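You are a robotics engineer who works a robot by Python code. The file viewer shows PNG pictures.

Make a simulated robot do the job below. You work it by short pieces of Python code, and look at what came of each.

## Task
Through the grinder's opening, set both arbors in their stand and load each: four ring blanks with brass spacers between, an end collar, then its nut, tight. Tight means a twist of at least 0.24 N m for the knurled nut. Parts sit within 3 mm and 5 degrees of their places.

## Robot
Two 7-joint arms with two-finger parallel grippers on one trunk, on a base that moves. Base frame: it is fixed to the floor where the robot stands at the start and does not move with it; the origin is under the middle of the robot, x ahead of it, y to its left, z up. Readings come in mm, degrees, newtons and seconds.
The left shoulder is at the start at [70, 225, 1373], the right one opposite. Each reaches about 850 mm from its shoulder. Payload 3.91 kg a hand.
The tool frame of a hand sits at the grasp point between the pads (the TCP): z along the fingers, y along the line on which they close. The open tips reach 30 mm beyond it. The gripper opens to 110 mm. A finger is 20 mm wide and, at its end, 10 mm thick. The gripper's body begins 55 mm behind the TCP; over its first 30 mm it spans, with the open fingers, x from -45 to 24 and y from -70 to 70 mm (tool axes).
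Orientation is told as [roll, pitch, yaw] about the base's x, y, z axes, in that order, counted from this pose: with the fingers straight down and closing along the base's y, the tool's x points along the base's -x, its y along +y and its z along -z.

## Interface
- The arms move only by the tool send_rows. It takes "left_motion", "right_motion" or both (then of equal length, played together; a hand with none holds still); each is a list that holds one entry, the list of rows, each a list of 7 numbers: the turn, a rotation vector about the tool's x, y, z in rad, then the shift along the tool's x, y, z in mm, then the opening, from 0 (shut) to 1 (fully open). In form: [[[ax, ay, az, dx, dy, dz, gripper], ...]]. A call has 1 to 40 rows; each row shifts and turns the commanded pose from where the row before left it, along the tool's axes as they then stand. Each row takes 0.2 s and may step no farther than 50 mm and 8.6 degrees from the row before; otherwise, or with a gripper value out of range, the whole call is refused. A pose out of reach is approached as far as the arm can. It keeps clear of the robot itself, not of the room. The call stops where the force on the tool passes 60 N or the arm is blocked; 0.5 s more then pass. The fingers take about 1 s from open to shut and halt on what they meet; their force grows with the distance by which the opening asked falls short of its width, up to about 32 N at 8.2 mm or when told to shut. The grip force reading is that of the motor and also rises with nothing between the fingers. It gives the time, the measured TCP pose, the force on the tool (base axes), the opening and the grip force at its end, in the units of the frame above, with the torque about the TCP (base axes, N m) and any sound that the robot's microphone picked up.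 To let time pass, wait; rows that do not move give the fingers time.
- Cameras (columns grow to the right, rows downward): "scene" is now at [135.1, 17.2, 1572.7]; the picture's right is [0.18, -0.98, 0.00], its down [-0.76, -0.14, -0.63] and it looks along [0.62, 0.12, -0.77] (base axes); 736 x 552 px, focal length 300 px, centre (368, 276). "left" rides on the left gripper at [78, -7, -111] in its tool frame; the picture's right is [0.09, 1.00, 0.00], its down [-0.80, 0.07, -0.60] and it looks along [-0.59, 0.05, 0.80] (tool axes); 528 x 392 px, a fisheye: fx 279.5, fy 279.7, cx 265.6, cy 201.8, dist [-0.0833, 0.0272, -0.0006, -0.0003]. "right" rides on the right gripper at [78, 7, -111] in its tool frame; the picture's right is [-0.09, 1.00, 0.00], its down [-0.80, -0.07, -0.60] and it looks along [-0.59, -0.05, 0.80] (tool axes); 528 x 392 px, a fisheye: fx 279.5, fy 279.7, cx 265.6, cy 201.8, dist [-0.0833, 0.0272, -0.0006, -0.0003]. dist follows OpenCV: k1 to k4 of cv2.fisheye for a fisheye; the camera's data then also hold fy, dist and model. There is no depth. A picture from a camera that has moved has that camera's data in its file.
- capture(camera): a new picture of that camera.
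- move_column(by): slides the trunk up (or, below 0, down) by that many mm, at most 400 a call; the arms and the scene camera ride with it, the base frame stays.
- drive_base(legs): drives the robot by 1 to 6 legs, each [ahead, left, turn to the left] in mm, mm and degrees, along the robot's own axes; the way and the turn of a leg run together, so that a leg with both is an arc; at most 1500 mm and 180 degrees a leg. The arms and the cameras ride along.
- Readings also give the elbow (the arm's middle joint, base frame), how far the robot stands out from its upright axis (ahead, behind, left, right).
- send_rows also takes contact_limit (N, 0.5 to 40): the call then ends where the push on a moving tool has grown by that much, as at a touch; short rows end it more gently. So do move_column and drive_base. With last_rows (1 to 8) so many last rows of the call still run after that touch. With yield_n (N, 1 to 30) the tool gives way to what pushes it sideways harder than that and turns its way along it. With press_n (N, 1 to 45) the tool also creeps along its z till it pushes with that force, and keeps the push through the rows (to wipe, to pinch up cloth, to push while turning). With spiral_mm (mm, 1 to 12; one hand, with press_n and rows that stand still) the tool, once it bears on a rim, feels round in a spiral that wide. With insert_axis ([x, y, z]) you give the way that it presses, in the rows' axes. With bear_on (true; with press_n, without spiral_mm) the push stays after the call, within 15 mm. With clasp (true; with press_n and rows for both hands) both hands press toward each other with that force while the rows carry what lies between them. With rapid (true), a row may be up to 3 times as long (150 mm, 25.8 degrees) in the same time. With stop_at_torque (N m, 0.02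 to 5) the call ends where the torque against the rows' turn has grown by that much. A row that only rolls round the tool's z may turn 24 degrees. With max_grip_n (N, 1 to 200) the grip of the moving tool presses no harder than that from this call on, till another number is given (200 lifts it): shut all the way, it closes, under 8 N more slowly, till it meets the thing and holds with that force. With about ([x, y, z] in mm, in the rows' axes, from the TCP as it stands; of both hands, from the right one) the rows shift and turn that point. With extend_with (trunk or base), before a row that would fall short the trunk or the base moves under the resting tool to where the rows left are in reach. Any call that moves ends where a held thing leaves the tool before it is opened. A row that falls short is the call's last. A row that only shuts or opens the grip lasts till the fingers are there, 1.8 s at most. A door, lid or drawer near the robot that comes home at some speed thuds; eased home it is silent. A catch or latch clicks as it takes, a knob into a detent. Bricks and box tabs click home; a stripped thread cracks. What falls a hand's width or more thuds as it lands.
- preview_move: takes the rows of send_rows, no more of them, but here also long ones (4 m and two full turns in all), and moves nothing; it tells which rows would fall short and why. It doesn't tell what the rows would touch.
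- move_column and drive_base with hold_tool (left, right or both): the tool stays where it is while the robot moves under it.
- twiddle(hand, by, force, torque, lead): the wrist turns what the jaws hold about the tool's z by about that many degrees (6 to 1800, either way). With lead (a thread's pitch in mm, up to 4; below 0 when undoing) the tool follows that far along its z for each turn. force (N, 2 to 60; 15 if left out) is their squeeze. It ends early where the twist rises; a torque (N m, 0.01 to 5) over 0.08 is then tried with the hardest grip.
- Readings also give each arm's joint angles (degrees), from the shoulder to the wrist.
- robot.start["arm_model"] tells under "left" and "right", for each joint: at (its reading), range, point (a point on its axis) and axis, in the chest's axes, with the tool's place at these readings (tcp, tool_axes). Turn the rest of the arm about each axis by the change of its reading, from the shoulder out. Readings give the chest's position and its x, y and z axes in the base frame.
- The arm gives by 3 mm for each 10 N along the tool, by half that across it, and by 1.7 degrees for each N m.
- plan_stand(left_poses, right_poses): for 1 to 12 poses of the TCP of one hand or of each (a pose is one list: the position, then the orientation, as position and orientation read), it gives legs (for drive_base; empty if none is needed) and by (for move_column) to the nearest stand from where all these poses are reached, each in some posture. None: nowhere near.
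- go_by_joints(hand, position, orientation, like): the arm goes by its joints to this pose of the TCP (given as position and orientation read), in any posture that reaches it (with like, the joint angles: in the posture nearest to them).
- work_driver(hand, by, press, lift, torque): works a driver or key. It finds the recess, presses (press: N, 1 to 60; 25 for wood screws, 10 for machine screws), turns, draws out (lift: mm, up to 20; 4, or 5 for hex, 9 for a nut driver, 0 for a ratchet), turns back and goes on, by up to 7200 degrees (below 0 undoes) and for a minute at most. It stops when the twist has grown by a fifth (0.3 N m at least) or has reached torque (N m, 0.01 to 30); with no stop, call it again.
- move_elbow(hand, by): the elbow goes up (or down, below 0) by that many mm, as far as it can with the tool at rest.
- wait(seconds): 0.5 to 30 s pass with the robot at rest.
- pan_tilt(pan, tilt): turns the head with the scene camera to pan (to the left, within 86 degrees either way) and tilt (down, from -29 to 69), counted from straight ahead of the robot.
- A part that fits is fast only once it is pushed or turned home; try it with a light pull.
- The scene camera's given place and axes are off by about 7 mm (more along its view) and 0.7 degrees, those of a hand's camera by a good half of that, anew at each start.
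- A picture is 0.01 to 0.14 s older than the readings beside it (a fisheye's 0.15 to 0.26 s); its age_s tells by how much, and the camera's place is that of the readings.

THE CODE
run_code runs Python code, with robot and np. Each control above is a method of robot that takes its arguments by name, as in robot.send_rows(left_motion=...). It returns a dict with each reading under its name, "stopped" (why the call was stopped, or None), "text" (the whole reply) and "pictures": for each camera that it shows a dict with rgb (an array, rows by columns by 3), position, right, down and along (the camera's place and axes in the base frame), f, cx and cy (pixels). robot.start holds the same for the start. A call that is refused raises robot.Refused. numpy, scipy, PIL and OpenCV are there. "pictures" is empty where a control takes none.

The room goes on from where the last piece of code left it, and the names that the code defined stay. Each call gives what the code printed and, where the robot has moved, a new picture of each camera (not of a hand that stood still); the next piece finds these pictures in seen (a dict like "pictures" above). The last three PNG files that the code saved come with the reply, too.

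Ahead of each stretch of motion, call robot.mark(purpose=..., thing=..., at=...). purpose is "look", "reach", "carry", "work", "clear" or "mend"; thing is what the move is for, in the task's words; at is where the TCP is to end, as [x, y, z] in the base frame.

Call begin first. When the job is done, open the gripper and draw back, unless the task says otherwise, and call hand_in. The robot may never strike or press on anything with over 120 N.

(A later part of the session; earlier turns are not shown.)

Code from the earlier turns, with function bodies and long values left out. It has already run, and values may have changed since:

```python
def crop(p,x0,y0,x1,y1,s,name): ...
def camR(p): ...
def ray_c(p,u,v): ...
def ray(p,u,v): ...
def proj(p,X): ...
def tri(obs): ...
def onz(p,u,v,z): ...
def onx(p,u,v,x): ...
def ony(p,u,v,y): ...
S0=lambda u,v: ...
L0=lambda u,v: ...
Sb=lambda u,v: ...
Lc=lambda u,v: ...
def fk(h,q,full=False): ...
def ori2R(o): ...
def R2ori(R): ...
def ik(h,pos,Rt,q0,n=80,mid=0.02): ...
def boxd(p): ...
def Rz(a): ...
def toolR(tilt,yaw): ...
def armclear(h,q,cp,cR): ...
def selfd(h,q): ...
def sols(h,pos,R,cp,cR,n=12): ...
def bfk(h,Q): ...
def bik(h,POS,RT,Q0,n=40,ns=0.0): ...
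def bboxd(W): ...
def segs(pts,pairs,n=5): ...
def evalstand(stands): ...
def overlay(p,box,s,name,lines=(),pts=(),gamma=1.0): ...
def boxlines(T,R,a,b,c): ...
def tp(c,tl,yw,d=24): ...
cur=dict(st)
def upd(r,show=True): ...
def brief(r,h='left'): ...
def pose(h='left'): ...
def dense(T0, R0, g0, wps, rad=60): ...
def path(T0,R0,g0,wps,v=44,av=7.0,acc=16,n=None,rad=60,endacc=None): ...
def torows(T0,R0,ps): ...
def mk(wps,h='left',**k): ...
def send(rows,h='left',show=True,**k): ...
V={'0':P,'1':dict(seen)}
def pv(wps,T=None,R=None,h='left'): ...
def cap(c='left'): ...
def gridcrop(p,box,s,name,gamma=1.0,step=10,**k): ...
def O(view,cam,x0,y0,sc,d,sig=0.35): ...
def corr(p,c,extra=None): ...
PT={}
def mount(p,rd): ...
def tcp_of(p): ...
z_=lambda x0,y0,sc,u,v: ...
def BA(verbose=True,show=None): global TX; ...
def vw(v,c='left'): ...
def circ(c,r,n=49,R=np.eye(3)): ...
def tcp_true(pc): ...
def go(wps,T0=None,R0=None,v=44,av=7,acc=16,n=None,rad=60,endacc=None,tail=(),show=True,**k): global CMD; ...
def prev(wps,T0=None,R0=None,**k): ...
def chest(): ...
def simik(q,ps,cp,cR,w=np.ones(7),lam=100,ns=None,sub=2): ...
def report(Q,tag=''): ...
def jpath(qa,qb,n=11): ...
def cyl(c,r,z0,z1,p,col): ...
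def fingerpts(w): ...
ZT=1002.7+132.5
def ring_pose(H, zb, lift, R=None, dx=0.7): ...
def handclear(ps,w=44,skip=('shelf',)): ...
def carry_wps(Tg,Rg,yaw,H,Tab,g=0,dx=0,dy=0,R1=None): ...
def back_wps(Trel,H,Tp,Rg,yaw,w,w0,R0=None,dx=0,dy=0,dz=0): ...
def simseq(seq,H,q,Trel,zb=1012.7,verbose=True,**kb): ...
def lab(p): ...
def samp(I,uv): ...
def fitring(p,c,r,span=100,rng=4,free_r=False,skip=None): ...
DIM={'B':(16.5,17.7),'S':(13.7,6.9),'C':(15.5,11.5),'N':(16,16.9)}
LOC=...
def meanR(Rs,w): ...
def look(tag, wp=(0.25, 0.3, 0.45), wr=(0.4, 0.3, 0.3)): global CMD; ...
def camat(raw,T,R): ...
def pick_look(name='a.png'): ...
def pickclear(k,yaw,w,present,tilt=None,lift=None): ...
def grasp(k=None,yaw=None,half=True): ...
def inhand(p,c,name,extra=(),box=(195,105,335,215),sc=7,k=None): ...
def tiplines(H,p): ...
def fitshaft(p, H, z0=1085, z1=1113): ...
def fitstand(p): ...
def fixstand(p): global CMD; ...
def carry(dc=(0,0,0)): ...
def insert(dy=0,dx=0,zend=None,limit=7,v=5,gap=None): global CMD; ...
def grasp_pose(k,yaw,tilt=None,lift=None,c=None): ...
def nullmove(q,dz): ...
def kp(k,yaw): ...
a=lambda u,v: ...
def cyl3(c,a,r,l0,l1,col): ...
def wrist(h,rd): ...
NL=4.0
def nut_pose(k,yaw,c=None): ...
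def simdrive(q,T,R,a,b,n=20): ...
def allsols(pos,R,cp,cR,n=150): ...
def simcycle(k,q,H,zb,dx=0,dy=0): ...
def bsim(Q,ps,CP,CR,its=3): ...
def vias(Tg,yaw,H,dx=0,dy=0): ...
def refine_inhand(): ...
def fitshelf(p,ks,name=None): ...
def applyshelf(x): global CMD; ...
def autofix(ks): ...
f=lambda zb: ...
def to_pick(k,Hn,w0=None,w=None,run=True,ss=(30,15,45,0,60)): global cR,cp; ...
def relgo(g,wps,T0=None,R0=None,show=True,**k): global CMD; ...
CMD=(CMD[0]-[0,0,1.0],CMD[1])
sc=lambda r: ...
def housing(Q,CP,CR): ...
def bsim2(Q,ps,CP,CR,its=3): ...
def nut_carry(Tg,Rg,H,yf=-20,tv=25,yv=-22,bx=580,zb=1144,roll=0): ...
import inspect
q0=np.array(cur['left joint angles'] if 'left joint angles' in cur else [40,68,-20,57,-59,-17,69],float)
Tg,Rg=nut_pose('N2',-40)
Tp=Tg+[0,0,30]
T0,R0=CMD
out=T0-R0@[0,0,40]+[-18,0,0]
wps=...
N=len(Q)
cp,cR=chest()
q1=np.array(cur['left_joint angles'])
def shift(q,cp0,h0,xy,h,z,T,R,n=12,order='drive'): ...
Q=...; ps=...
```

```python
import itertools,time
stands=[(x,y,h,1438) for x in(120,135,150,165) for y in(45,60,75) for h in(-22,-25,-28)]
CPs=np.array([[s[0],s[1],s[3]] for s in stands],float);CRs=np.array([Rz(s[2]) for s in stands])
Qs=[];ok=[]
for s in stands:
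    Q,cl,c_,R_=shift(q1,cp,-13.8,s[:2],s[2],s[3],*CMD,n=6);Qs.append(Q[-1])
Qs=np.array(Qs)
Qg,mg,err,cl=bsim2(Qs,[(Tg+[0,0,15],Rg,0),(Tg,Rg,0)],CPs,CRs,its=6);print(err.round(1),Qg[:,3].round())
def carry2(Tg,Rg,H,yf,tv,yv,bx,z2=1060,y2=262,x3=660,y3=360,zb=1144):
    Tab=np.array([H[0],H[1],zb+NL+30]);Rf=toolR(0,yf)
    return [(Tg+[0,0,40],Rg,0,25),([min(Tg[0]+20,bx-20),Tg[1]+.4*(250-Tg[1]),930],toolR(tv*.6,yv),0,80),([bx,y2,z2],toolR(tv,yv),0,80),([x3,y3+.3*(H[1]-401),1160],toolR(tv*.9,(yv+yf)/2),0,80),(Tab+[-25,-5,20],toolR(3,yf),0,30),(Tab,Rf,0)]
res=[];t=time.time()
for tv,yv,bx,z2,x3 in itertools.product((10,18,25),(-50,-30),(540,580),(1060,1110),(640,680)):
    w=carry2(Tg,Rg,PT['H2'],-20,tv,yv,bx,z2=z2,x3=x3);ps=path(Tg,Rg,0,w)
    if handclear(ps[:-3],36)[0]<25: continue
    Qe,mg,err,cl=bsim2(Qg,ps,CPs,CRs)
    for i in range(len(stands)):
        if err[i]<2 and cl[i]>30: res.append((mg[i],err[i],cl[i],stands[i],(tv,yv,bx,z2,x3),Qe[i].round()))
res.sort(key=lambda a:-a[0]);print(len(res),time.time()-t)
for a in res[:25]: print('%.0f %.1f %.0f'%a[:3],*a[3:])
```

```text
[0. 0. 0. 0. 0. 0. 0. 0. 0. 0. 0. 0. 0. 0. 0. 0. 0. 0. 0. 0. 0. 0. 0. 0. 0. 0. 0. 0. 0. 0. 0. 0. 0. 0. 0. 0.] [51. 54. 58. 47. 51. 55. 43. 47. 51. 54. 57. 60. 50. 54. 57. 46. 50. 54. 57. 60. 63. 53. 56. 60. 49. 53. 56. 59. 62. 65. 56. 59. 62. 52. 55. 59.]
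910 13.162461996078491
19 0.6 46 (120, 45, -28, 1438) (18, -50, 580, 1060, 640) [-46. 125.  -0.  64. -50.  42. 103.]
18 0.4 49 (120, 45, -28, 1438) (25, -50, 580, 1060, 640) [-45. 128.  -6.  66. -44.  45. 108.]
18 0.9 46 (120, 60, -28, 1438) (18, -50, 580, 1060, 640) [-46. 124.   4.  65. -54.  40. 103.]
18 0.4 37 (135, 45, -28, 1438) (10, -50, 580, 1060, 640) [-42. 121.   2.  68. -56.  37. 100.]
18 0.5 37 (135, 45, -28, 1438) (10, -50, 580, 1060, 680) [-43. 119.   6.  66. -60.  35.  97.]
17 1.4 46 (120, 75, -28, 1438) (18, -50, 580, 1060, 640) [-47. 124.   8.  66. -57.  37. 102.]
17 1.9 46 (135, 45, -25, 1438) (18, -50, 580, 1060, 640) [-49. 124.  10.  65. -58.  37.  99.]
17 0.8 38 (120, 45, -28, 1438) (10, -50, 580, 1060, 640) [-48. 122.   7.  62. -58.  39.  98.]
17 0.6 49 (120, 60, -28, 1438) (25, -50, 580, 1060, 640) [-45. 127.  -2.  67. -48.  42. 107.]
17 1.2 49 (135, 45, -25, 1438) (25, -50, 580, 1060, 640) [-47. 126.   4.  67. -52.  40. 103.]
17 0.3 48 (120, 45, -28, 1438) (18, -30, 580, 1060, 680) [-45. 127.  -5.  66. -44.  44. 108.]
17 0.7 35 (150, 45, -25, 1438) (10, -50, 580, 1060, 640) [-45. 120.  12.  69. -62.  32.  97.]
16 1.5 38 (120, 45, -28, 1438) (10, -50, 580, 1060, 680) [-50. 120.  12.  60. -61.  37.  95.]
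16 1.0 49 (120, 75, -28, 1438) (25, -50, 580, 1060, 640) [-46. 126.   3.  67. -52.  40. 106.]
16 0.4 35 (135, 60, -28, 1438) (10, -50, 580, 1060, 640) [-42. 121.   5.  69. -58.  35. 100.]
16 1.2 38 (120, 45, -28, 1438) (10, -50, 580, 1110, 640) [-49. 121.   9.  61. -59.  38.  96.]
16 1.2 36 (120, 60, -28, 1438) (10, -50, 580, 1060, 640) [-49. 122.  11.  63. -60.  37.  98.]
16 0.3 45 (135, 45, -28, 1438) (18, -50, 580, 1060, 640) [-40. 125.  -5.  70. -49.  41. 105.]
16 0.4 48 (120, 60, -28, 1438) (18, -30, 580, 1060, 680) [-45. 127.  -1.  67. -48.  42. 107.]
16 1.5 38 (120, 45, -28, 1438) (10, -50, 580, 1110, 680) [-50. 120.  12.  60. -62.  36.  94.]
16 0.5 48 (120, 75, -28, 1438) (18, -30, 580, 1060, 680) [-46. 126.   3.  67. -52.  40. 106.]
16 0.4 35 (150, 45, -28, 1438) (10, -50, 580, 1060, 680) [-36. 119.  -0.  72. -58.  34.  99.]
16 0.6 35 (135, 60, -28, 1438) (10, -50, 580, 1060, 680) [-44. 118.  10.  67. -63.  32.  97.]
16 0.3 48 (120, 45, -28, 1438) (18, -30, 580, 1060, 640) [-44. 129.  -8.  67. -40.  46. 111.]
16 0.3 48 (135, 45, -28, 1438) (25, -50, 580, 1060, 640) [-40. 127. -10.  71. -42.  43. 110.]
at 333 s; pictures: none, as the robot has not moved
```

```python
st=(132,62,-26.5,1438);c_=np.array([st[0],st[1],st[3]],float);R_=Rz(st[2])
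for yaw in(10,-10,-30):
    Tg1,Rg1=nut_pose('N1',yaw)
    # family of postures
    seeds=np.array([[a,b,c,60,-50,-55,90] for a in(0,10,20,30) for b in(10,20) for c in(-10,-25,-40,-55)],float)
    n=len(seeds);CP=np.tile(c_,(n,1));CR=np.tile(R_,(n,1,1))
    S,mg,err,cl=bsim2(seeds,[(Tg1,Rg1,0)]*3,CP,CR,its=8)
    S,mg,err,cl=bsim2(S,[(Tg1,Rg1,0)],CP,CR,its=3)
    idx=np.argsort(S[:,2])[::4];S=S[idx];cl0=cl[idx];n=len(S);CP=CP[:n];CR=CR[:n]
    out=[]
    for tv,yv,bx,z2,x3 in itertools.product((10,18,25),(-50,-30),(520,550,580),(1060,),(640,680)):
        w=carry2(Tg1,Rg1,PT['H1'],-20,tv,yv,bx,z2=z2,x3=x3);ps=path(Tg1,Rg1,0,w)
        Qe,mg,err,cl=bsim2(S,ps,CP,CR)
        for i in range(n):
            if err[i]<2 and cl[i]>12: out.append((mg[i],err[i],cl[i],S[i].round(),(tv,yv,bx,z2,x3),Qe[i].round()))
    out.sort(key=lambda a:-a[0]);print('yaw',yaw,'cl0',cl0.round(),S[:,2].round())
    for a in out[:5]: print('   %.0f %.1f %.0f'%a[:3],*a[3:])
```

```text
yaw 10 cl0 [14. 16. 19. 23. 25. 29. 31. 30.] [-36. -34. -32. -29. -28. -25. -24. -22.]
   13 0.4 12 [ 17.  19. -34.  61. -49. -55. 110.] (25, -50, 550, 1060, 680) [-48. 130. -27.  59. -13.  56. 121.]
   13 1.6 15 [ 16.  18. -32.  62. -48. -57. 108.] (18, -50, 550, 1060, 680) [-48. 129. -25.  59. -16.  56. 118.]
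   12 0.9 13 [ 16.  18. -32.  62. -48. -57. 108.] (25, -50, 580, 1060, 680) [-48. 130. -27.  59. -12.  56. 122.]
   11 0.8 16 [ 16.  18. -32.  62. -48. -57. 108.] (25, -50, 550, 1060, 680) [-48. 130. -28.  59. -10.  56. 123.]
   10 2.0 12 [ 17.  19. -34.  61. -49. -55. 110.] (10, -50, 520, 1060, 680) [-48. 127. -21.  57. -25.  55. 111.]
yaw -10 cl0 [ 3.  8. 10. 15. 18. 21. 23. 26.] [-44. -40. -39. -35. -33. -31. -29. -27.]
   10 0.9 12 [ 18.  19. -35.  61. -49. -55.  91.] (25, -50, 550, 1060, 680) [-49. 131. -30.  59.  -6.  56. 126.]
   9 1.7 12 [ 18.  19. -35.  61. -49. -55.  91.] (18, -50, 520, 1060, 680) [-48. 130. -28.  59. -11.  56. 122.]
   9 0.8 12 [ 18.  19. -35.  61. -49. -55.  91.] (25, -50, 520, 1060, 680) [-49. 131. -31.  59.  -3.  56. 128.]
   7 1.4 16 [ 16.  19. -33.  61. -48. -56.  89.] (25, -50, 520, 1060, 680) [-50. 132. -33.  59.  -0.  56. 131.]
   7 1.0 12 [ 18.  19. -35.  61. -49. -55.  91.] (25, -50, 550, 1060, 640) [-49. 131. -31.  59.  -4.  56. 128.]
yaw -30 cl0 [ 0.  0.  3.  5.  9. 11. 17. 19.] [-52. -47. -44. -42. -39. -38. -34. -33.]
at 333 s; pictures: none, as the robot has not moved
```

```python
bx_,by_,bh_=cur['robot x, y, heading'];phi=-26.5-bh_
d=Rz(-bh_-phi/2)@np.array([132-bx_,62-by_,0]);print(d,phi)
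robot.mark(purpose='reach',thing='knurled nut for the right arbor',at=Tp.round().tolist())
r=robot.drive_base(legs=[[float(d[0]),float(d[1]),float(phi)]],hold_tool='left');upd(r,True);print(r['text'])
if not r['stopped'] and 'cut short' not in r:
    r=robot.move_column(by=float(1438-cur['chest position'][2]),hold_tool='left');upd(r,True)
print(cur['robot x, y, heading'],cur['trunk travel left (down, up)'])
```

```text
[46.65 55.95  0.  ] -12.6
t 335.4 stop None | pos [516.3, -80.0, 845.4] ori [-0.2, 0.1, -40.5] F [0.0, -0.9, 0.4] M [-0.02, -0.01, 0.01] w 44.6 gf 0.0
   q [31.6, 15.2, -58.1, 71.3, -72.3, -53.7, 106.4] elbow [468.2, 215.4, 1147.1] chest [132.6, 59.7, 1392.3]
clock: 335.4
left_position: [516.3, -80.0, 845.4]
left_orientation: [-0.2, 0.1, -40.5]
left_force: [0.0, -0.9, 0.4]
left_ft_torque: [-0.02, -0.01, 0.01]
left_width: 44.6
left_finger_force: 0.0
left_joint angles: [31.6, 15.2, -58.1, 71.3, -72.3, -53.7, 106.4]
left_elbow: [468.2, 215.4, 1147.1]
right_position: [238.2, -158.1, 698.6]
right_orientation: [5.0, 0.3, -30.1]
right_force: [0.4, 0.0, -0.5]
right_ft_torque: [-0.01, -0.01, 0.02]
right_width: 110.2
right_finger_force: 0.0
right_joint angles: [-32.0, -1.0, -8.2, 83.1, 0.1, -50.8, 9.9]
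right_elbow: [-31.2, -98.9, 1129.1]
trunk travel left (down, up): [-888.0, 52.0]
robot x, y, heading: [133.2, 61.8, -26.6]
stands out: [498.0, 265.0, 368.0, 281.0]
chest position: [132.6, 59.7, 1392.3]
chest axes: [[0.8944, -0.4472, -0.0019], [0.4472, 0.8944, 0.0003], [0.0016, -0.0012, 1.0]]
head pan, tilt: [10.6, 50.6]
t 336.9 stop None | pos [516.6, -79.7, 845.3] ori [-0.2, 0.1, -40.5] F [-0.1, -0.9, -0.8] M [0.03, -0.02, 0.03] w 44.6 gf 0.1
   q [31.4, 13.9, -62.9, 63.7, -60.5, -50.0, 97.4] elbow [464.2, 207.4, 1187.4] chest [133.4, 60.6, 1437.6]
[133.2, 61.8, -26.6] [-933.0, 7.0]
at 337 s; pictures: scene, right
```

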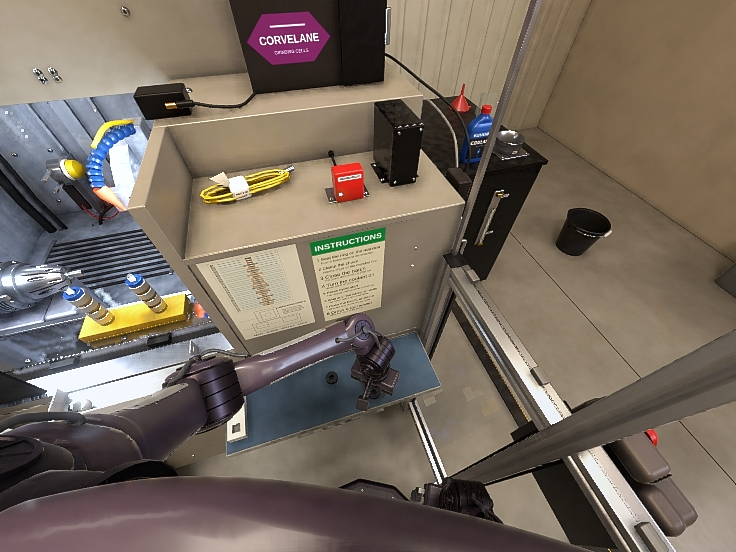

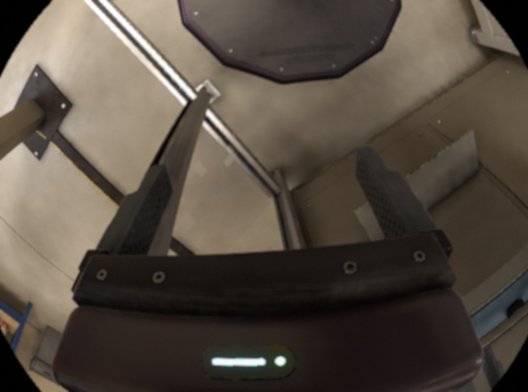

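```python
cp,cR=chest();CMD=pose()
p=look('n2')
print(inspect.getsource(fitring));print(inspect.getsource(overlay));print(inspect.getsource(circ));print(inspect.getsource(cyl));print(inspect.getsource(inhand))
c=LOC['N2'].copy()
overlay(p,(205,95,335,205),8,'n2.png',[circ(c,16.5),circ(c-[0,0,16.9],16.5),circ(c,6)],gamma=.55)
```

```text
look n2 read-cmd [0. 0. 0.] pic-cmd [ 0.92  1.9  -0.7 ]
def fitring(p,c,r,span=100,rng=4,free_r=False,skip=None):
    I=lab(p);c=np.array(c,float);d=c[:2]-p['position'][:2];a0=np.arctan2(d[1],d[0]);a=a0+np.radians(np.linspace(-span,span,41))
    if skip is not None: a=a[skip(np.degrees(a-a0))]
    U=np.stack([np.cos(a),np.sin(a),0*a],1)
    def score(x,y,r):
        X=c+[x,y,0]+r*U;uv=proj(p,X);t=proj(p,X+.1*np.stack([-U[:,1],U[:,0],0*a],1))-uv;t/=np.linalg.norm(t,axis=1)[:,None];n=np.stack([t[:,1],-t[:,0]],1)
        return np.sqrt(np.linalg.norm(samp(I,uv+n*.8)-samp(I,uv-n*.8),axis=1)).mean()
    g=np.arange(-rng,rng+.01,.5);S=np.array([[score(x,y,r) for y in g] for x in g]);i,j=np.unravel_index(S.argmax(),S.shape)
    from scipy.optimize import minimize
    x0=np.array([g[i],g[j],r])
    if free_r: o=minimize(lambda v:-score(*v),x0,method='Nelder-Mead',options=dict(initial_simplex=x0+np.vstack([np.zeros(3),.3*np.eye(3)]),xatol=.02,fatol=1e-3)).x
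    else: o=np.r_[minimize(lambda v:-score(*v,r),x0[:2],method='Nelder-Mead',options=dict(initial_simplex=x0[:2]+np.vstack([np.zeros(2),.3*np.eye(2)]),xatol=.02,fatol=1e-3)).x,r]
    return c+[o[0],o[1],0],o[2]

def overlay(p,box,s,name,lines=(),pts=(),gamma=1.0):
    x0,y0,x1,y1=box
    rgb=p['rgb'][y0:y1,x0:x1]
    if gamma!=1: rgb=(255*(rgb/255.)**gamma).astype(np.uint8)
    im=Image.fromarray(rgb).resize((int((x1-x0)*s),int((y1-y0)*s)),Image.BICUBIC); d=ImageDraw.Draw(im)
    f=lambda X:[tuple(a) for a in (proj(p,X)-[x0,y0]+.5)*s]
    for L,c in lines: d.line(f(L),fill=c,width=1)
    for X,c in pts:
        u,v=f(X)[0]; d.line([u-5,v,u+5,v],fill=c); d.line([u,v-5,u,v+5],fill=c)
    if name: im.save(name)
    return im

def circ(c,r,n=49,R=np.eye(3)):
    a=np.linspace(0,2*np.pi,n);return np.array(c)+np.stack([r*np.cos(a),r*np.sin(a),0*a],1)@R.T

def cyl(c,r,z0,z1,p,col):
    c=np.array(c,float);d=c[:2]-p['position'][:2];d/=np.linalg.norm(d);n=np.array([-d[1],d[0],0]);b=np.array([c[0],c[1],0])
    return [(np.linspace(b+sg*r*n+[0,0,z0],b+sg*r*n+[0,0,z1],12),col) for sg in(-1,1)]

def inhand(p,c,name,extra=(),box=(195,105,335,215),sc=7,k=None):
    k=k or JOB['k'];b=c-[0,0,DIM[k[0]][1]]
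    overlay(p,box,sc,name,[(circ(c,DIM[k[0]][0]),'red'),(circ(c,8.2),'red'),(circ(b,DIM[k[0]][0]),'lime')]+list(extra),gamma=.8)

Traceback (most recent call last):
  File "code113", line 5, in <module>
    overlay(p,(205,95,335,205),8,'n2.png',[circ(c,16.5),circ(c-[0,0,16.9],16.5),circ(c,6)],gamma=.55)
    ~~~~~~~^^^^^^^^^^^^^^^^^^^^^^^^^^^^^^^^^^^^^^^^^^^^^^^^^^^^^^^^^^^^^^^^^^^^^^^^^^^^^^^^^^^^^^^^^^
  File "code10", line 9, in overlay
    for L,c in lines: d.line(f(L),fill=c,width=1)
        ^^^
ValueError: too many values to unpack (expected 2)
at 337 s; pictures: none, as the robot has not moved
```

```python
cN,rN=fitring(p,LOC['N2']+[-2,-1,0],16.5,free_r=True,rng=5);print(cN,rN)
ci,ri=fitring(p,cN,6,span=170,free_r=True,rng=2);print(ci,ri)
overlay(p,(215,105,325,195),10,'n2.png',[(circ(cN,rN),'red'),(circ(cN-[0,0,16.9],rN),'lime'),(circ(ci,ri),'cyan')],gamma=.5)
overlay(p,(215,105,325,195),10,'n2b.png',[],gamma=.5)
```

```text
[518.48 -79.72 796.4 ] 16.9332832777391
[518.62 -79.82 796.4 ] 6.880304036349975
at 337 s; pictures: n2.png, n2b.png
```

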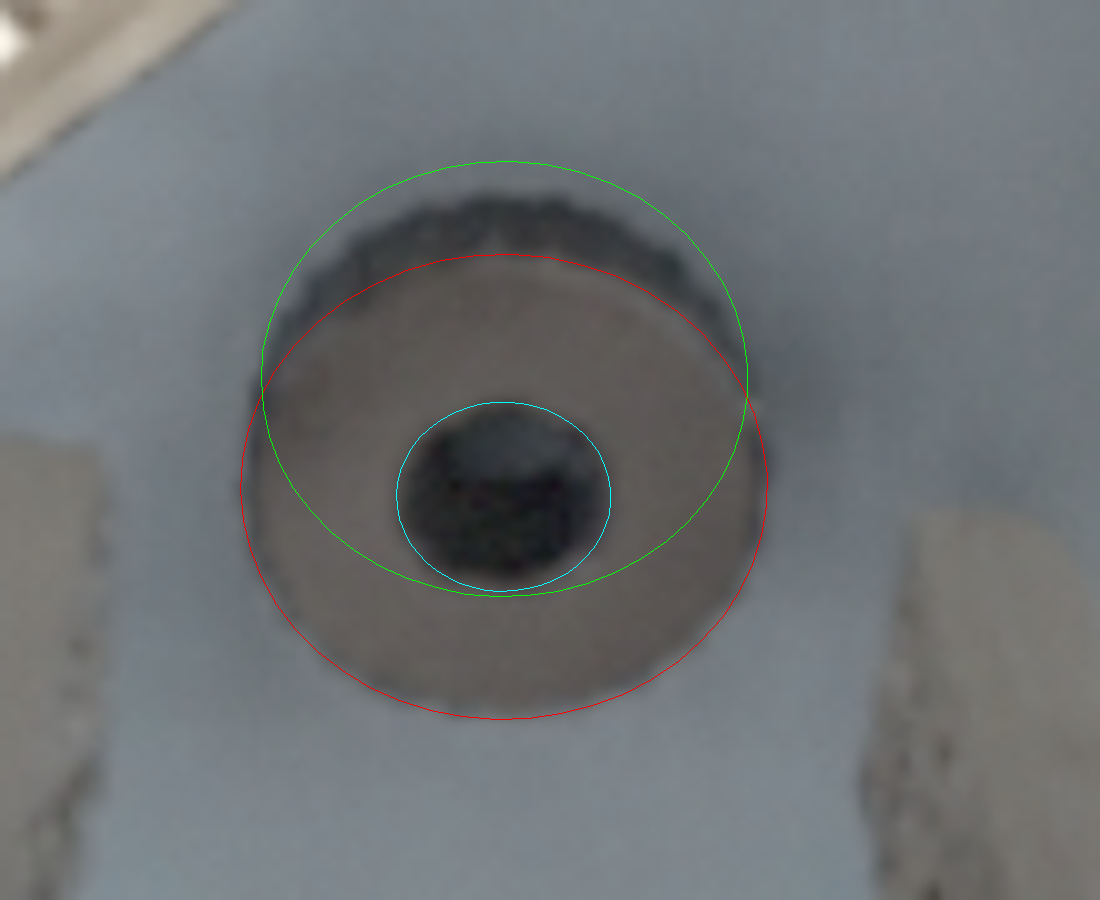

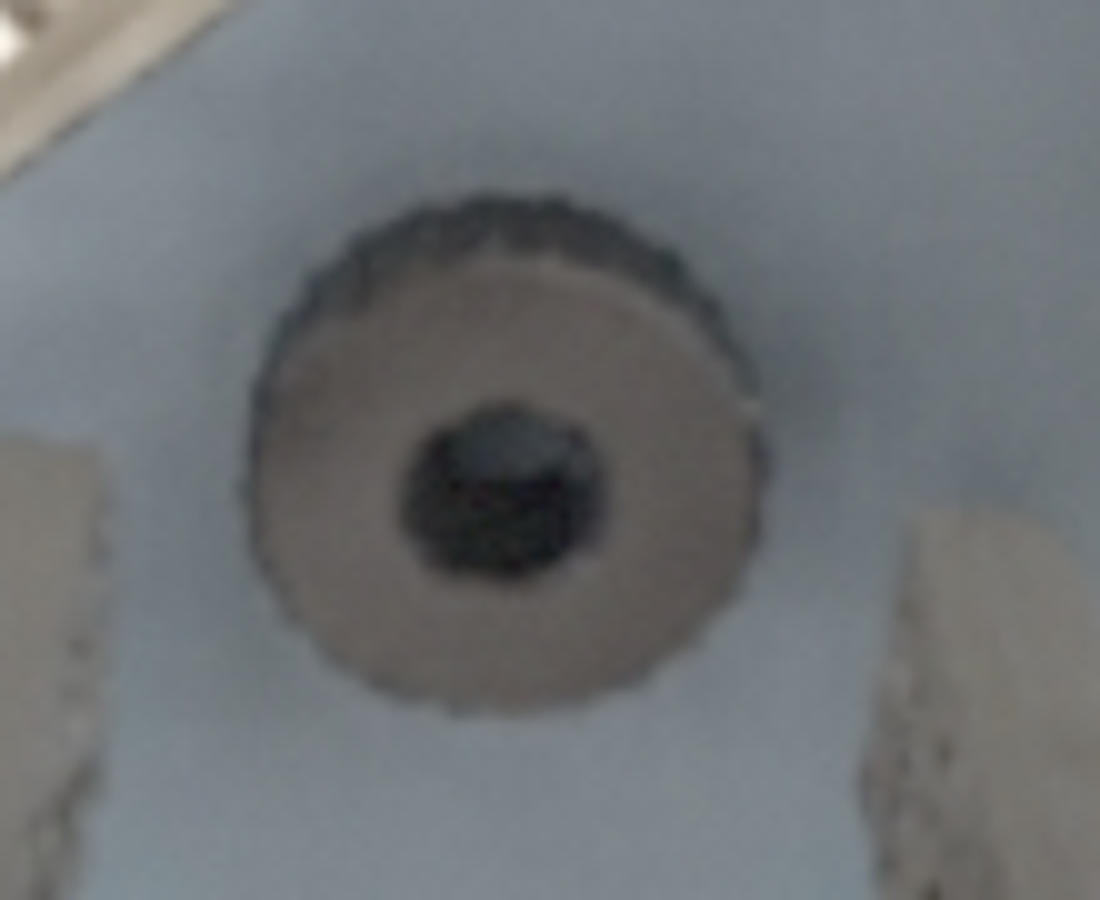

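```python
f=lambda u,v:np.array([215+u/10-.5,105+v/10-.5])
for h in(10,11,12,13,14,15):
    z=779.5+h
    L_,R__,N_,F_=[onz(p,f(*a),z) for a in((245,478),(767,490),(505,255),(500,715))]
    hl,hr,hn,hf=[onz(p,f(*a),z) for a in((402,495),(606,495),(508,402),(505,586))]
    bn=onz(p,f(507,195),779.5);hb=onz(p,f(507,478),779.5)
    c=(hl+hr+hn+hf)/4
    print(h,'c',c.round(1),'OD lat %.1f long %.1f'%(np.linalg.norm(L_-R__),np.linalg.norm(N_-F_)),'ID %.1f %.1f'%(np.linalg.norm(hl-hr),np.linalg.norm(hn-hf)),'bottom near r %.1f'%np.linalg.norm((bn-c)[:2]),'hole far bottom r %.1f'%np.linalg.norm((hb-c)[:2]), 'mid',((N_+F_)/2).round(1))
print(CMD[0], list(V.keys())[-12:])
```

```text
Traceback (most recent call last):
  File "code115", line 4, in <module>
    L_,R__,N_,F_=[onz(p,f(*a),z) for a in((245,478),(767,490),(505,255),(500,715))]
                  ~~~^^^^^^^^^^^
TypeError: onz() missing 1 required positional argument: 'z'
at 337 s; pictures: none, as the robot has not moved
```

```python
for h in(10,11,12,13,14,15):
    z=779.5+h
    L_,R__,N_,F_=[onz(p,*f(*a),z) for a in((245,478),(767,490),(505,255),(500,715))]
    hl,hr,hn,hf=[onz(p,*f(*a),z) for a in((402,495),(606,495),(508,402),(505,586))]
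    bn=onz(p,*f(507,195),779.5);hb=onz(p,*f(507,478),779.5)
    c=(hl+hr+hn+hf)/4
    print(h,'c',c.round(1),'OD lat %.1f long %.1f'%(np.linalg.norm(L_-R__),np.linalg.norm(N_-F_)),'ID %.1f %.1f'%(np.linalg.norm(hl-hr),np.linalg.norm(hn-hf)),'bottom near r %.1f'%np.linalg.norm((bn-c)[:2]),'hole far bottom r %.1f'%np.linalg.norm((hb-c)[:2]), 'mid',((N_+F_)/2).round(1))
print(CMD[0], list(V.keys())[-12:])
```

```text
10 c [521.4 -81.7 789.5] OD lat 34.9 long 34.9 ID 13.6 14.0 bottom near r 17.9 hole far bottom r 3.8 mid [521.2 -81.8 789.5]
11 c [520.9 -81.4 790.5] OD lat 34.7 long 34.7 ID 13.6 13.9 bottom near r 17.4 hole far bottom r 4.3 mid [520.8 -81.5 790.5]
12 c [520.5 -81.1 791.5] OD lat 34.5 long 34.5 ID 13.5 13.8 bottom near r 16.9 hole far bottom r 4.8 mid [520.3 -81.2 791.5]
13 c [520.1 -80.8 792.5] OD lat 34.3 long 34.3 ID 13.4 13.7 bottom near r 16.4 hole far bottom r 5.3 mid [519.9 -80.9 792.5]
14 c [519.7 -80.5 793.5] OD lat 34.1 long 34.1 ID 13.3 13.6 bottom near r 15.9 hole far bottom r 5.8 mid [519.5 -80.6 793.5]
15 c [519.3 -80.2 794.5] OD lat 33.9 long 33.9 ID 13.2 13.5 bottom near r 15.4 hole far bottom r 6.3 mid [519.1 -80.3 794.5]
[517.01 -78.84 844.98] ['S5grip', 'S5above', 'S5down', 'B8pre', 'B8grip', 'B8above', 'B8down', 'C2pre', 'C2grip', 'C2above', 'C2down', 'n2']
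at 337 s; pictures: none, as the robot has not moved
```

```python
uv=proj(p,LOC['N1'][None])[0];print(uv)
u,v=int(uv[0]),int(uv[1])
overlay(p,(u-35,v-35,u+35,v+35),13,'n1b.png',[],gamma=.5)
c1,r1=fitring(p,np.array([LOC['N1'][0],LOC['N1'][1],793.]),17,free_r=False,rng=6);print(c1,r1)
overlay(p,(u-35,v-35,u+35,v+35),13,'n1.png',[(circ(c1,17),'red'),(circ(c1-[0,0,13.5],17),'lime'),(circ(c1,6.7),'cyan')],gamma=.5)
```

```text
[436.04 161.95]
[594.32  24.89 793.  ] 17.0
at 337 s; pictures: n1b.png, n1.png
```

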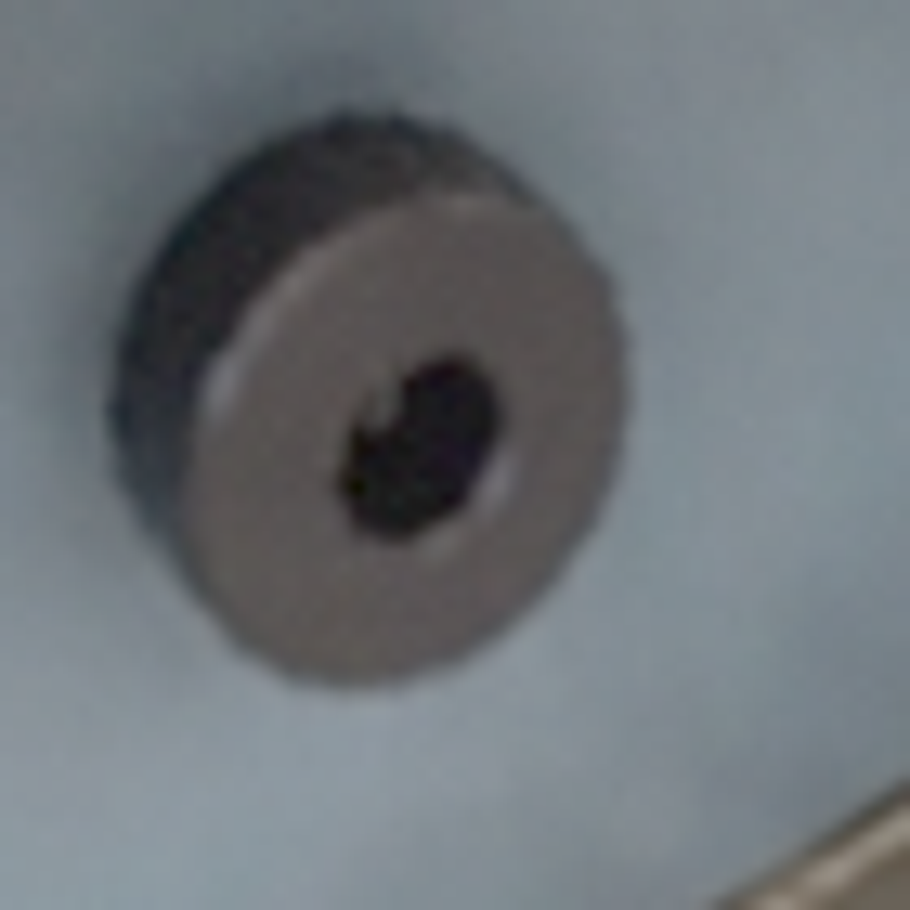

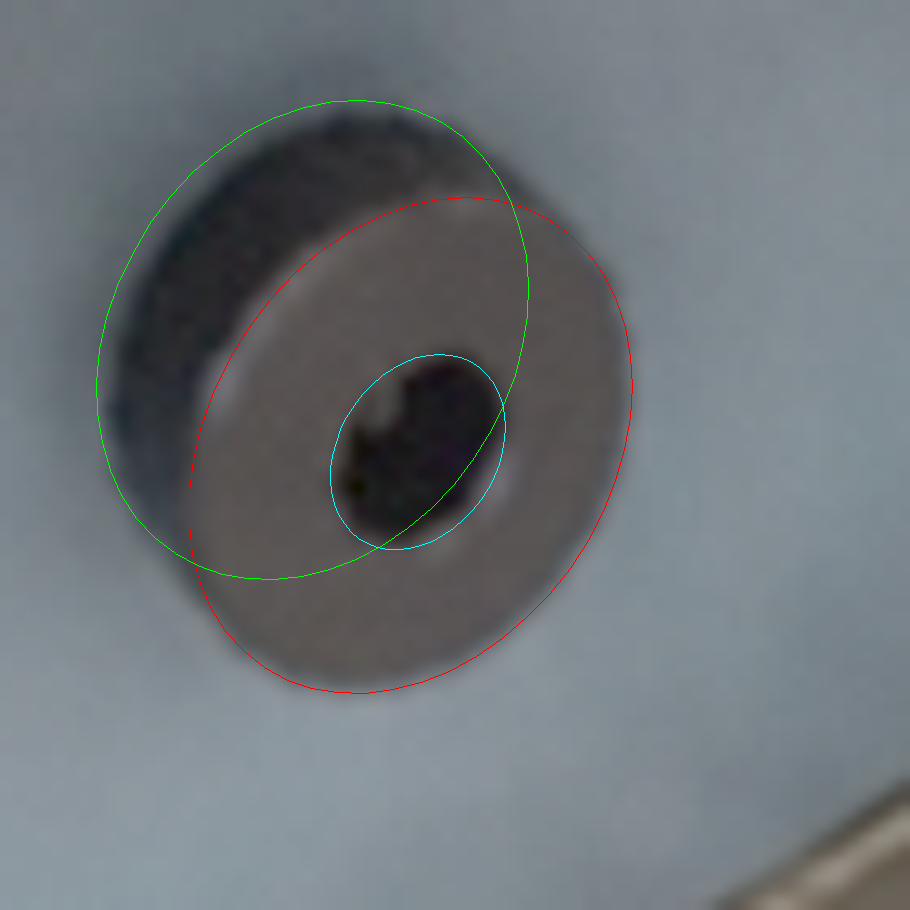

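```python
NL=3;NH=12.5
LOC['N2']=np.array([520.3,-81.0,779.5+NH]);LOC['N1']=np.array([594.8,25.3,779.5+NH])
Tg,Rg=nut_pose('N2',-40);Tg=Tg-Rg@[0,.3,0]
robot.mark(purpose='reach',thing='knurled nut for the right arbor',at=Tg.round().tolist())
r=go([(Tg,Rg,42)],v=20,acc=8,tail=())
p=look('n2down')
cN,rN=fitring(p,LOC['N2'],17.1,free_r=True,rng=3,span=180,skip=lambda a:(np.abs(a)<50)|(np.abs(a)>130));ci,ri=fitring(p,cN,6.7,span=170,free_r=True,rng=2);print(cN,rN,ci,ri)
print('in tool',CMD[1].T@(cN-CMD[0]),CMD[1].T@(ci-CMD[0]))
ax=np.r_[CMD[0][:2],LOC['N2'][2]]
overlay(p,(205,115,335,225),8,'n2.png',[(circ(ax,17.1),'red'),(circ(ax-[0,0,NH],17.1),'lime'),(circ(ax,6.7),'cyan')],gamma=.5)
```

```text
t 338.6 stop None | pos [520.1, -80.5, 813.0] ori [0.2, 0.1, -40.1] F [0.0, -0.2, 0.0] M [0.04, 0.01, 0.03] w 42.1 gf 0.2
   q [31.7, 11.2, -65.8, 55.6, -52.6, -46.6, 91.2] elbow [461.5, 195.1, 1189.5] chest [133.3, 60.5, 1437.6]
   >> left joints allow a turn about the tool's z of: [320.0, -170.0]
   err vs cmd [-0.01  0.73  0.5 ] [ 0.22 -0.05 -0.1 ]
   look n2down read-cmd [-0.01  0.73  0.5 ] pic-cmd [-0.13  1.15 -1.28]
[520.74 -80.5  792.  ] 17.250578193914556 [521.01 -80.32 792.  ] 6.9288926370480555
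in tool [-0.54  0.41 20.07] [-0.64  0.72 20.07]
at 339 s; pictures: scene, left, n2.png
```

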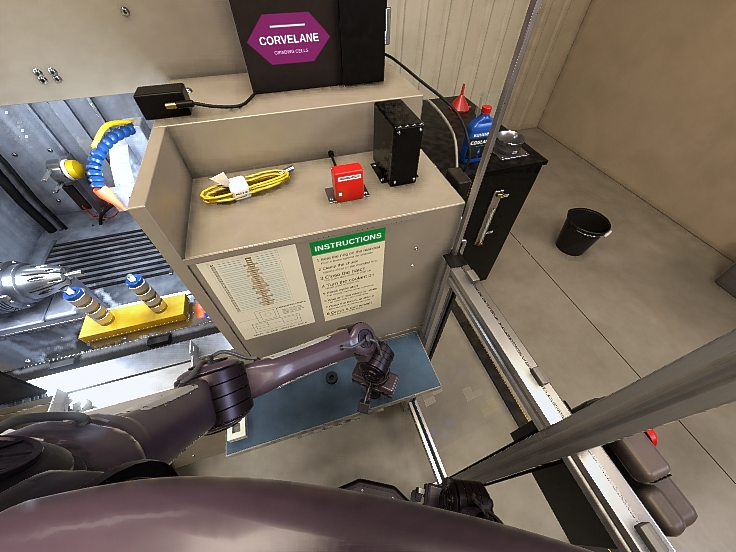

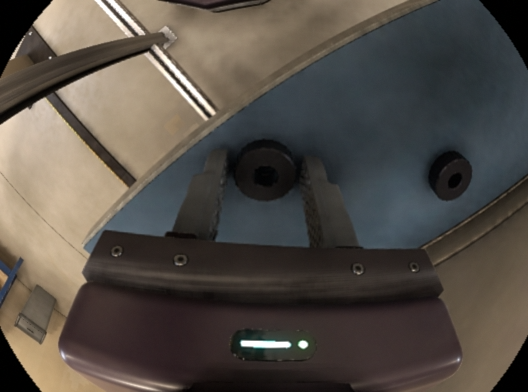

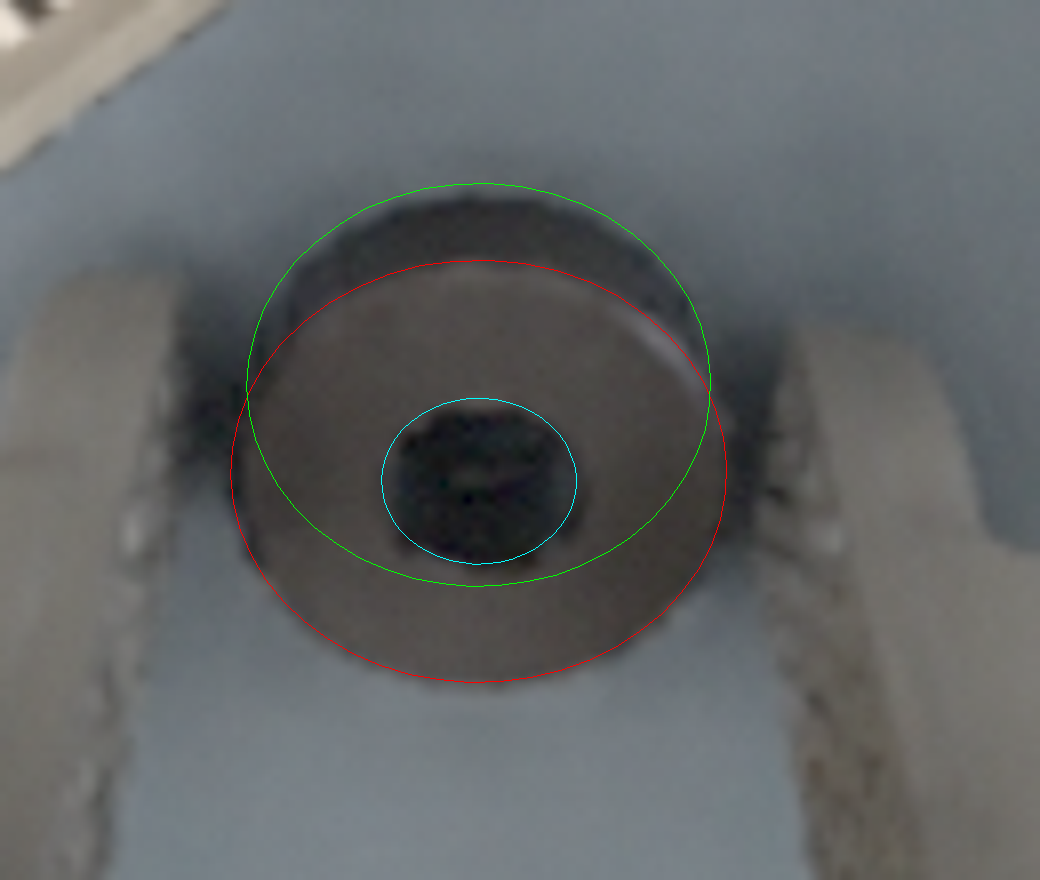

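```python
robot.mark(purpose='reach',thing='knurled nut for the right arbor',at=CMD[0].round().tolist())
r=send([[0,0,0,0,0,0,0]])
p=look('n2grip')
cN,rN=fitring(p,LOC['N2'],17.1,free_r=True,rng=3,span=180,skip=lambda a:(np.abs(a)<55)|(np.abs(a)>125));ci,ri=fitring(p,cN,6.7,span=170,free_r=True,rng=2);print(cN,rN,ci,ri)
print('in tool',CMD[1].T@(cN-CMD[0]),CMD[1].T@(ci-CMD[0]))
cp,cR=chest();qg=np.array(cur['left_joint angles'])
Tg,Rg=CMD
res=[]
pert=np.array([[0,0,0,0,0,0,0],[3,0,0,0,0,0,0],[-3,0,0,0,0,0,0],[0,0,4,0,0,0,0],[0,0,-4,0,0,0,0]],float);n=len(pert)
for yf,tv,yv,bx,z2,x3 in itertools.product((-20,),(10,18,25),(-50,-30),(540,580,600),(1060,1110),(640,680)):
    w=carry2(Tg,Rg,PT['H2'],yf,tv,yv,bx,z2=z2,x3=x3);ps=path(Tg,Rg,0,w);hc=handclear(ps[:-3],36)
    if hc[0]<25: continue
    Qe,mg,err,cl=bsim2(qg+pert,ps,np.tile(cp,(n,1)),np.tile(cR,(n,1,1)));res.append((mg.min(),err.max(),cl.min(),(yf,tv,yv,bx,z2,x3),Qe[0].round(),hc))
res=[a for a in res if a[1]<4];res.sort(key=lambda a:-a[0])
for a in res[:12]: print('%.0f %.1f %.0f'%a[:3],*a[3:])
```

```text
t 339.4 stop None | pos [520.4, -80.9, 813.2] ori [0.1, 0.4, -40.0] F [-0.2, -0.2, -0.9] M [0.0, 0.0, -0.01] w 32.8 gf 31.7
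   q [31.8, 11.0, -65.6, 55.3, -52.9, -46.7, 91.3] elbow [458.8, 191.9, 1186.4] chest [133.4, 60.4, 1437.6]
   >> left joints allow a turn about the tool's z of: [320.0, -170.0]
   look n2grip read-cmd [ 0.35 -0.41  1.13] pic-cmd [ 0.02 -0.95  0.17]
[520.4  -81.02 792.  ] 17.278674199191954 [520.98 -80.49 792.  ] 6.772464133792628
in tool [-0.24  0.13 20.49] [-0.34  0.91 20.49]
18 1.6 48 (-20, 25, -50, 600, 1060, 640) [-45. 124.   5.  69. -54.  38. 103.] (26, 'stack', [752.0, 389.0, 1189.0])
17 1.1 47 (-20, 18, -30, 600, 1060, 680) [-45. 124.   5.  68. -55.  38. 103.] (26, 'stack', [745.0, 383.0, 1184.0])
17 1.2 45 (-20, 18, -50, 600, 1060, 640) [-47. 122.  10.  67. -60.  35. 100.] (26, 'side', [585.0, 209.0, 1028.0])
16 1.7 45 (-20, 18, -50, 580, 1060, 640) [-46. 123.   8.  68. -57.  36. 101.] (27, 'stack', [748.0, 388.0, 1189.0])
16 0.6 47 (-20, 18, -30, 600, 1060, 640) [-44. 127.   0.  70. -49.  40. 107.] (31, 'wallR', [595.0, 242.0, 1051.0])
15 1.3 48 (-20, 25, -50, 580, 1060, 640) [-44. 125.   3.  69. -52.  39. 105.] (27, 'stack', [751.0, 388.0, 1189.0])
15 0.7 47 (-20, 18, -30, 580, 1060, 680) [-44. 125.   3.  69. -52.  39. 105.] (27, 'stack', [744.0, 383.0, 1184.0])
14 0.7 49 (-20, 25, -30, 600, 1060, 640) [-43. 128.  -3.  71. -46.  41. 109.] (28, 'stack', [749.0, 388.0, 1189.0])
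14 0.5 47 (-20, 18, -30, 580, 1060, 640) [-43. 127.  -2.  70. -47.  41. 108.] (32, 'stack', [739.0, 385.0, 1186.0])
13 1.8 48 (-20, 25, -50, 600, 1110, 640) [-45. 123.   7.  68. -56.  37. 102.] (27, 'stack', [751.0, 388.0, 1189.0])
13 1.9 46 (-20, 10, -50, 540, 1060, 640) [-46. 122.  10.  67. -59.  35. 100.] (30, 'stack', [744.0, 386.0, 1187.0])
13 0.9 47 (-20, 18, -30, 600, 1110, 680) [-45. 124.   5.  68. -55.  38. 103.] (27, 'stack', [744.0, 383.0, 1184.0])
at 339 s; pictures: scene, left
```

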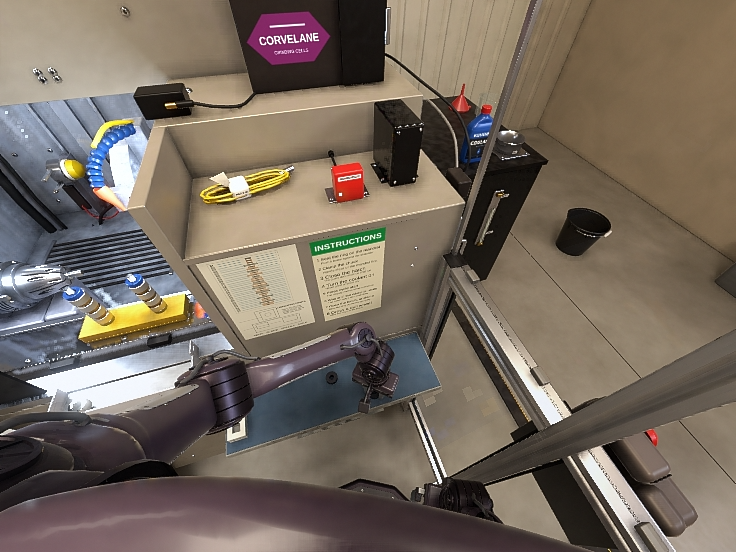

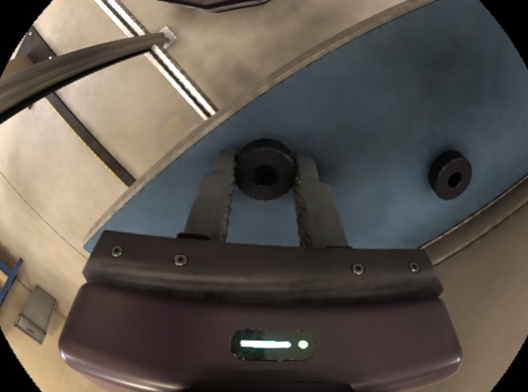

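```python
w=carry2(Tg,Rg,PT['H2'],-20,18,-30,590,z2=1060,x3=640,zb=1143)
ps=path(Tg,Rg,0,w,v=40);Q=simik(qg,ps,cp,cR);report(Q);print(handclear(ps[:-4],36))
N=len(Q);print(housing(Q,np.tile(cp,(N,1)),np.tile(cR,(N,1,1))).round());print(Q[::2].round());print(np.abs(np.diff(Q,axis=0)).max(1).round())
prev(w,v=40)
```

```text
end [-44. 127.  -1.  70. -48.  40. 107.] min margin 15 j4 max j2 127 clear 98 elbow [ 523.  383. 1555.]
(39, 'wallR', [587.0, 240.0, 1049.0])
[ 52.  47.  47.  50.  53.  56.  57.  57.  58.  60.  68.  80.  83.  89.  96. 100.  97.  86.  86.  82.  73.  69.]
[[ 32.  11. -65.  56. -54. -47.  92.]
 [ 29.  20. -60.  74. -63. -52. 102.]
 [ 23.  36. -56.  94. -63. -53. 109.]
 [ 17.  52. -51. 109. -60. -49. 112.]
 [ 12.  69. -47. 119. -55. -40. 111.]
 [  6.  89. -44. 126. -42. -28. 110.]
 [  6. 110. -48. 129. -28. -14. 110.]
 [ 10. 122. -51. 127. -26.  -0. 112.]
 [  9. 124. -43. 116. -34.  13. 113.]
 [-12. 120. -19.  94. -49.  25. 109.]
 [-40. 126.  -2.  73. -49.  38. 107.]]
[ 6. 12. 11.  9.  8.  8.  8.  9. 10. 11. 11.  9.  7.  7.  7.  7. 11. 14. 17. 11.  4.]
22 every row is in reach
at 339 s; pictures: scene
```

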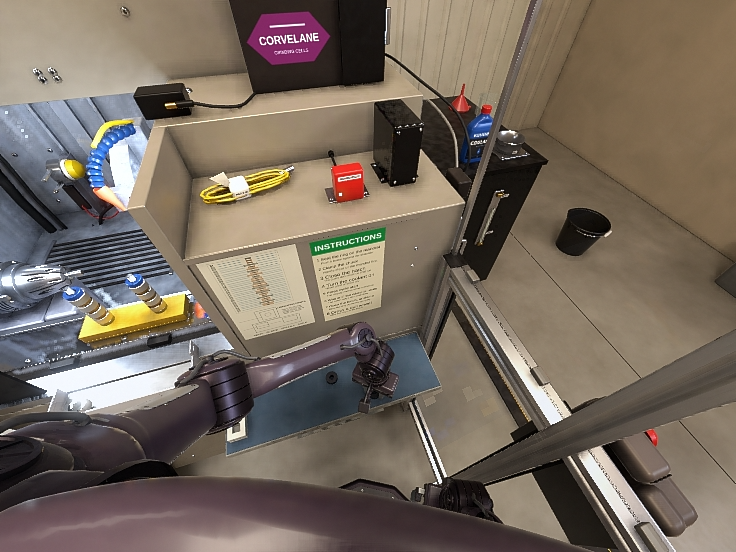

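```python
robot.mark(purpose='carry',thing='knurled nut onto the right arbor',at=w[-1][0].round().tolist())
r=go(w,v=40,endacc=7,tail=(0,))
p=look('n2above')
```

```text
t 345.3 stop None | pos [804.5, 402.7, 1177.0] ori [-0.1, -0.1, -20.1] F [0.0, 0.6, -0.6] M [0.01, -0.02, -0.01] w 32.8 gf 31.2
   q [-41.0, 126.3, -1.5, 72.3, -49.1, 39.0, 107.5] elbow [519.0, 387.4, 1557.5] chest [135.1, 63.2, 1437.2]
   >> left joints allow a turn about the tool's z of: [320.0, -80.0]
   err vs cmd [-1.06  1.75  1.  ] [-0.13 -0.06 -0.1 ]
   look n2above read-cmd [-1.06  1.75  1.  ] pic-cmd [0.06 0.48 0.91]
at 345 s; pictures: scene, left
```

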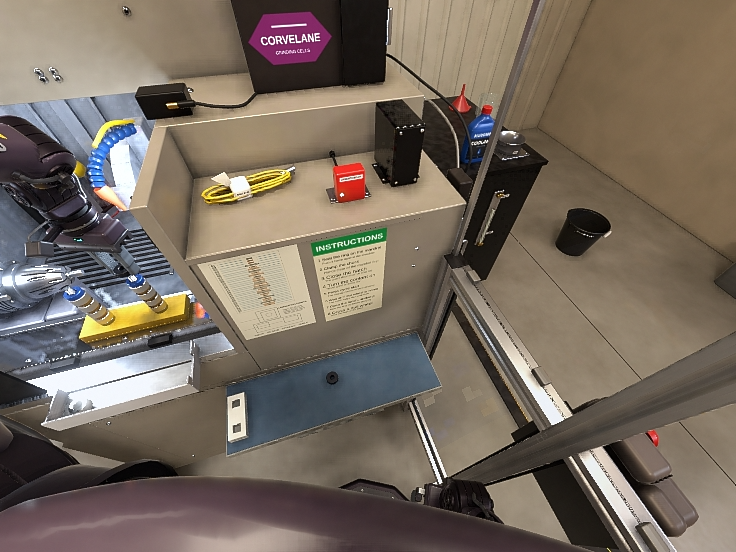

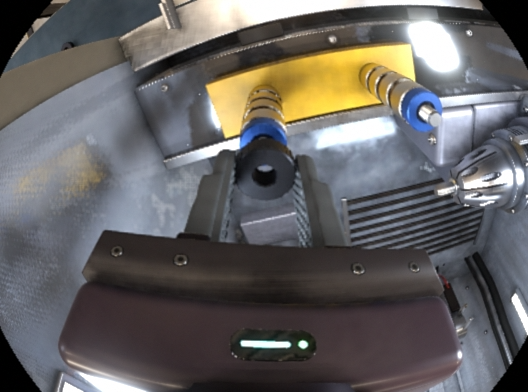

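```python
print(fitstand(p),CMD[0],DIM)
def stacklines(H,p,zc=1120.3):
    L=[(circ([H[0],H[1],zc],15.2),'red'),(circ([H[0],H[1],zc-11.5],15.2),'yellow')]+cyl(H,DIM['B'][0],1012,zc-11.5,p,'lime')
    return L+cyl(H,5.9,zc,ZT,p,'cyan')+[(circ([H[0],H[1],ZT],5.2),'cyan')]
nc=CMD[0]+CMD[1]@[-.2,.3,20.5]
overlay(p,(220,70,315,210),8,'a.png',stacklines(PT['H2'],p)+[(circ(nc,17.2),'magenta'),(circ(nc,6.7),'magenta')],gamma=.8)
overlay(p,(350,50,460,150),9,'b.png',stacklines(PT['H1'],p),gamma=.9)
```

```text
(array([-1.08,  0.55, -0.09]), 61, np.float64(0.3141598549480581)) [ 805.27  401.69 1176.71] {'B': (16.5, 17.7), 'S': (13.7, 6.9), 'C': (15.5, 11.5), 'N': (16, 16.9)}
at 345 s; pictures: a.png, b.png
```

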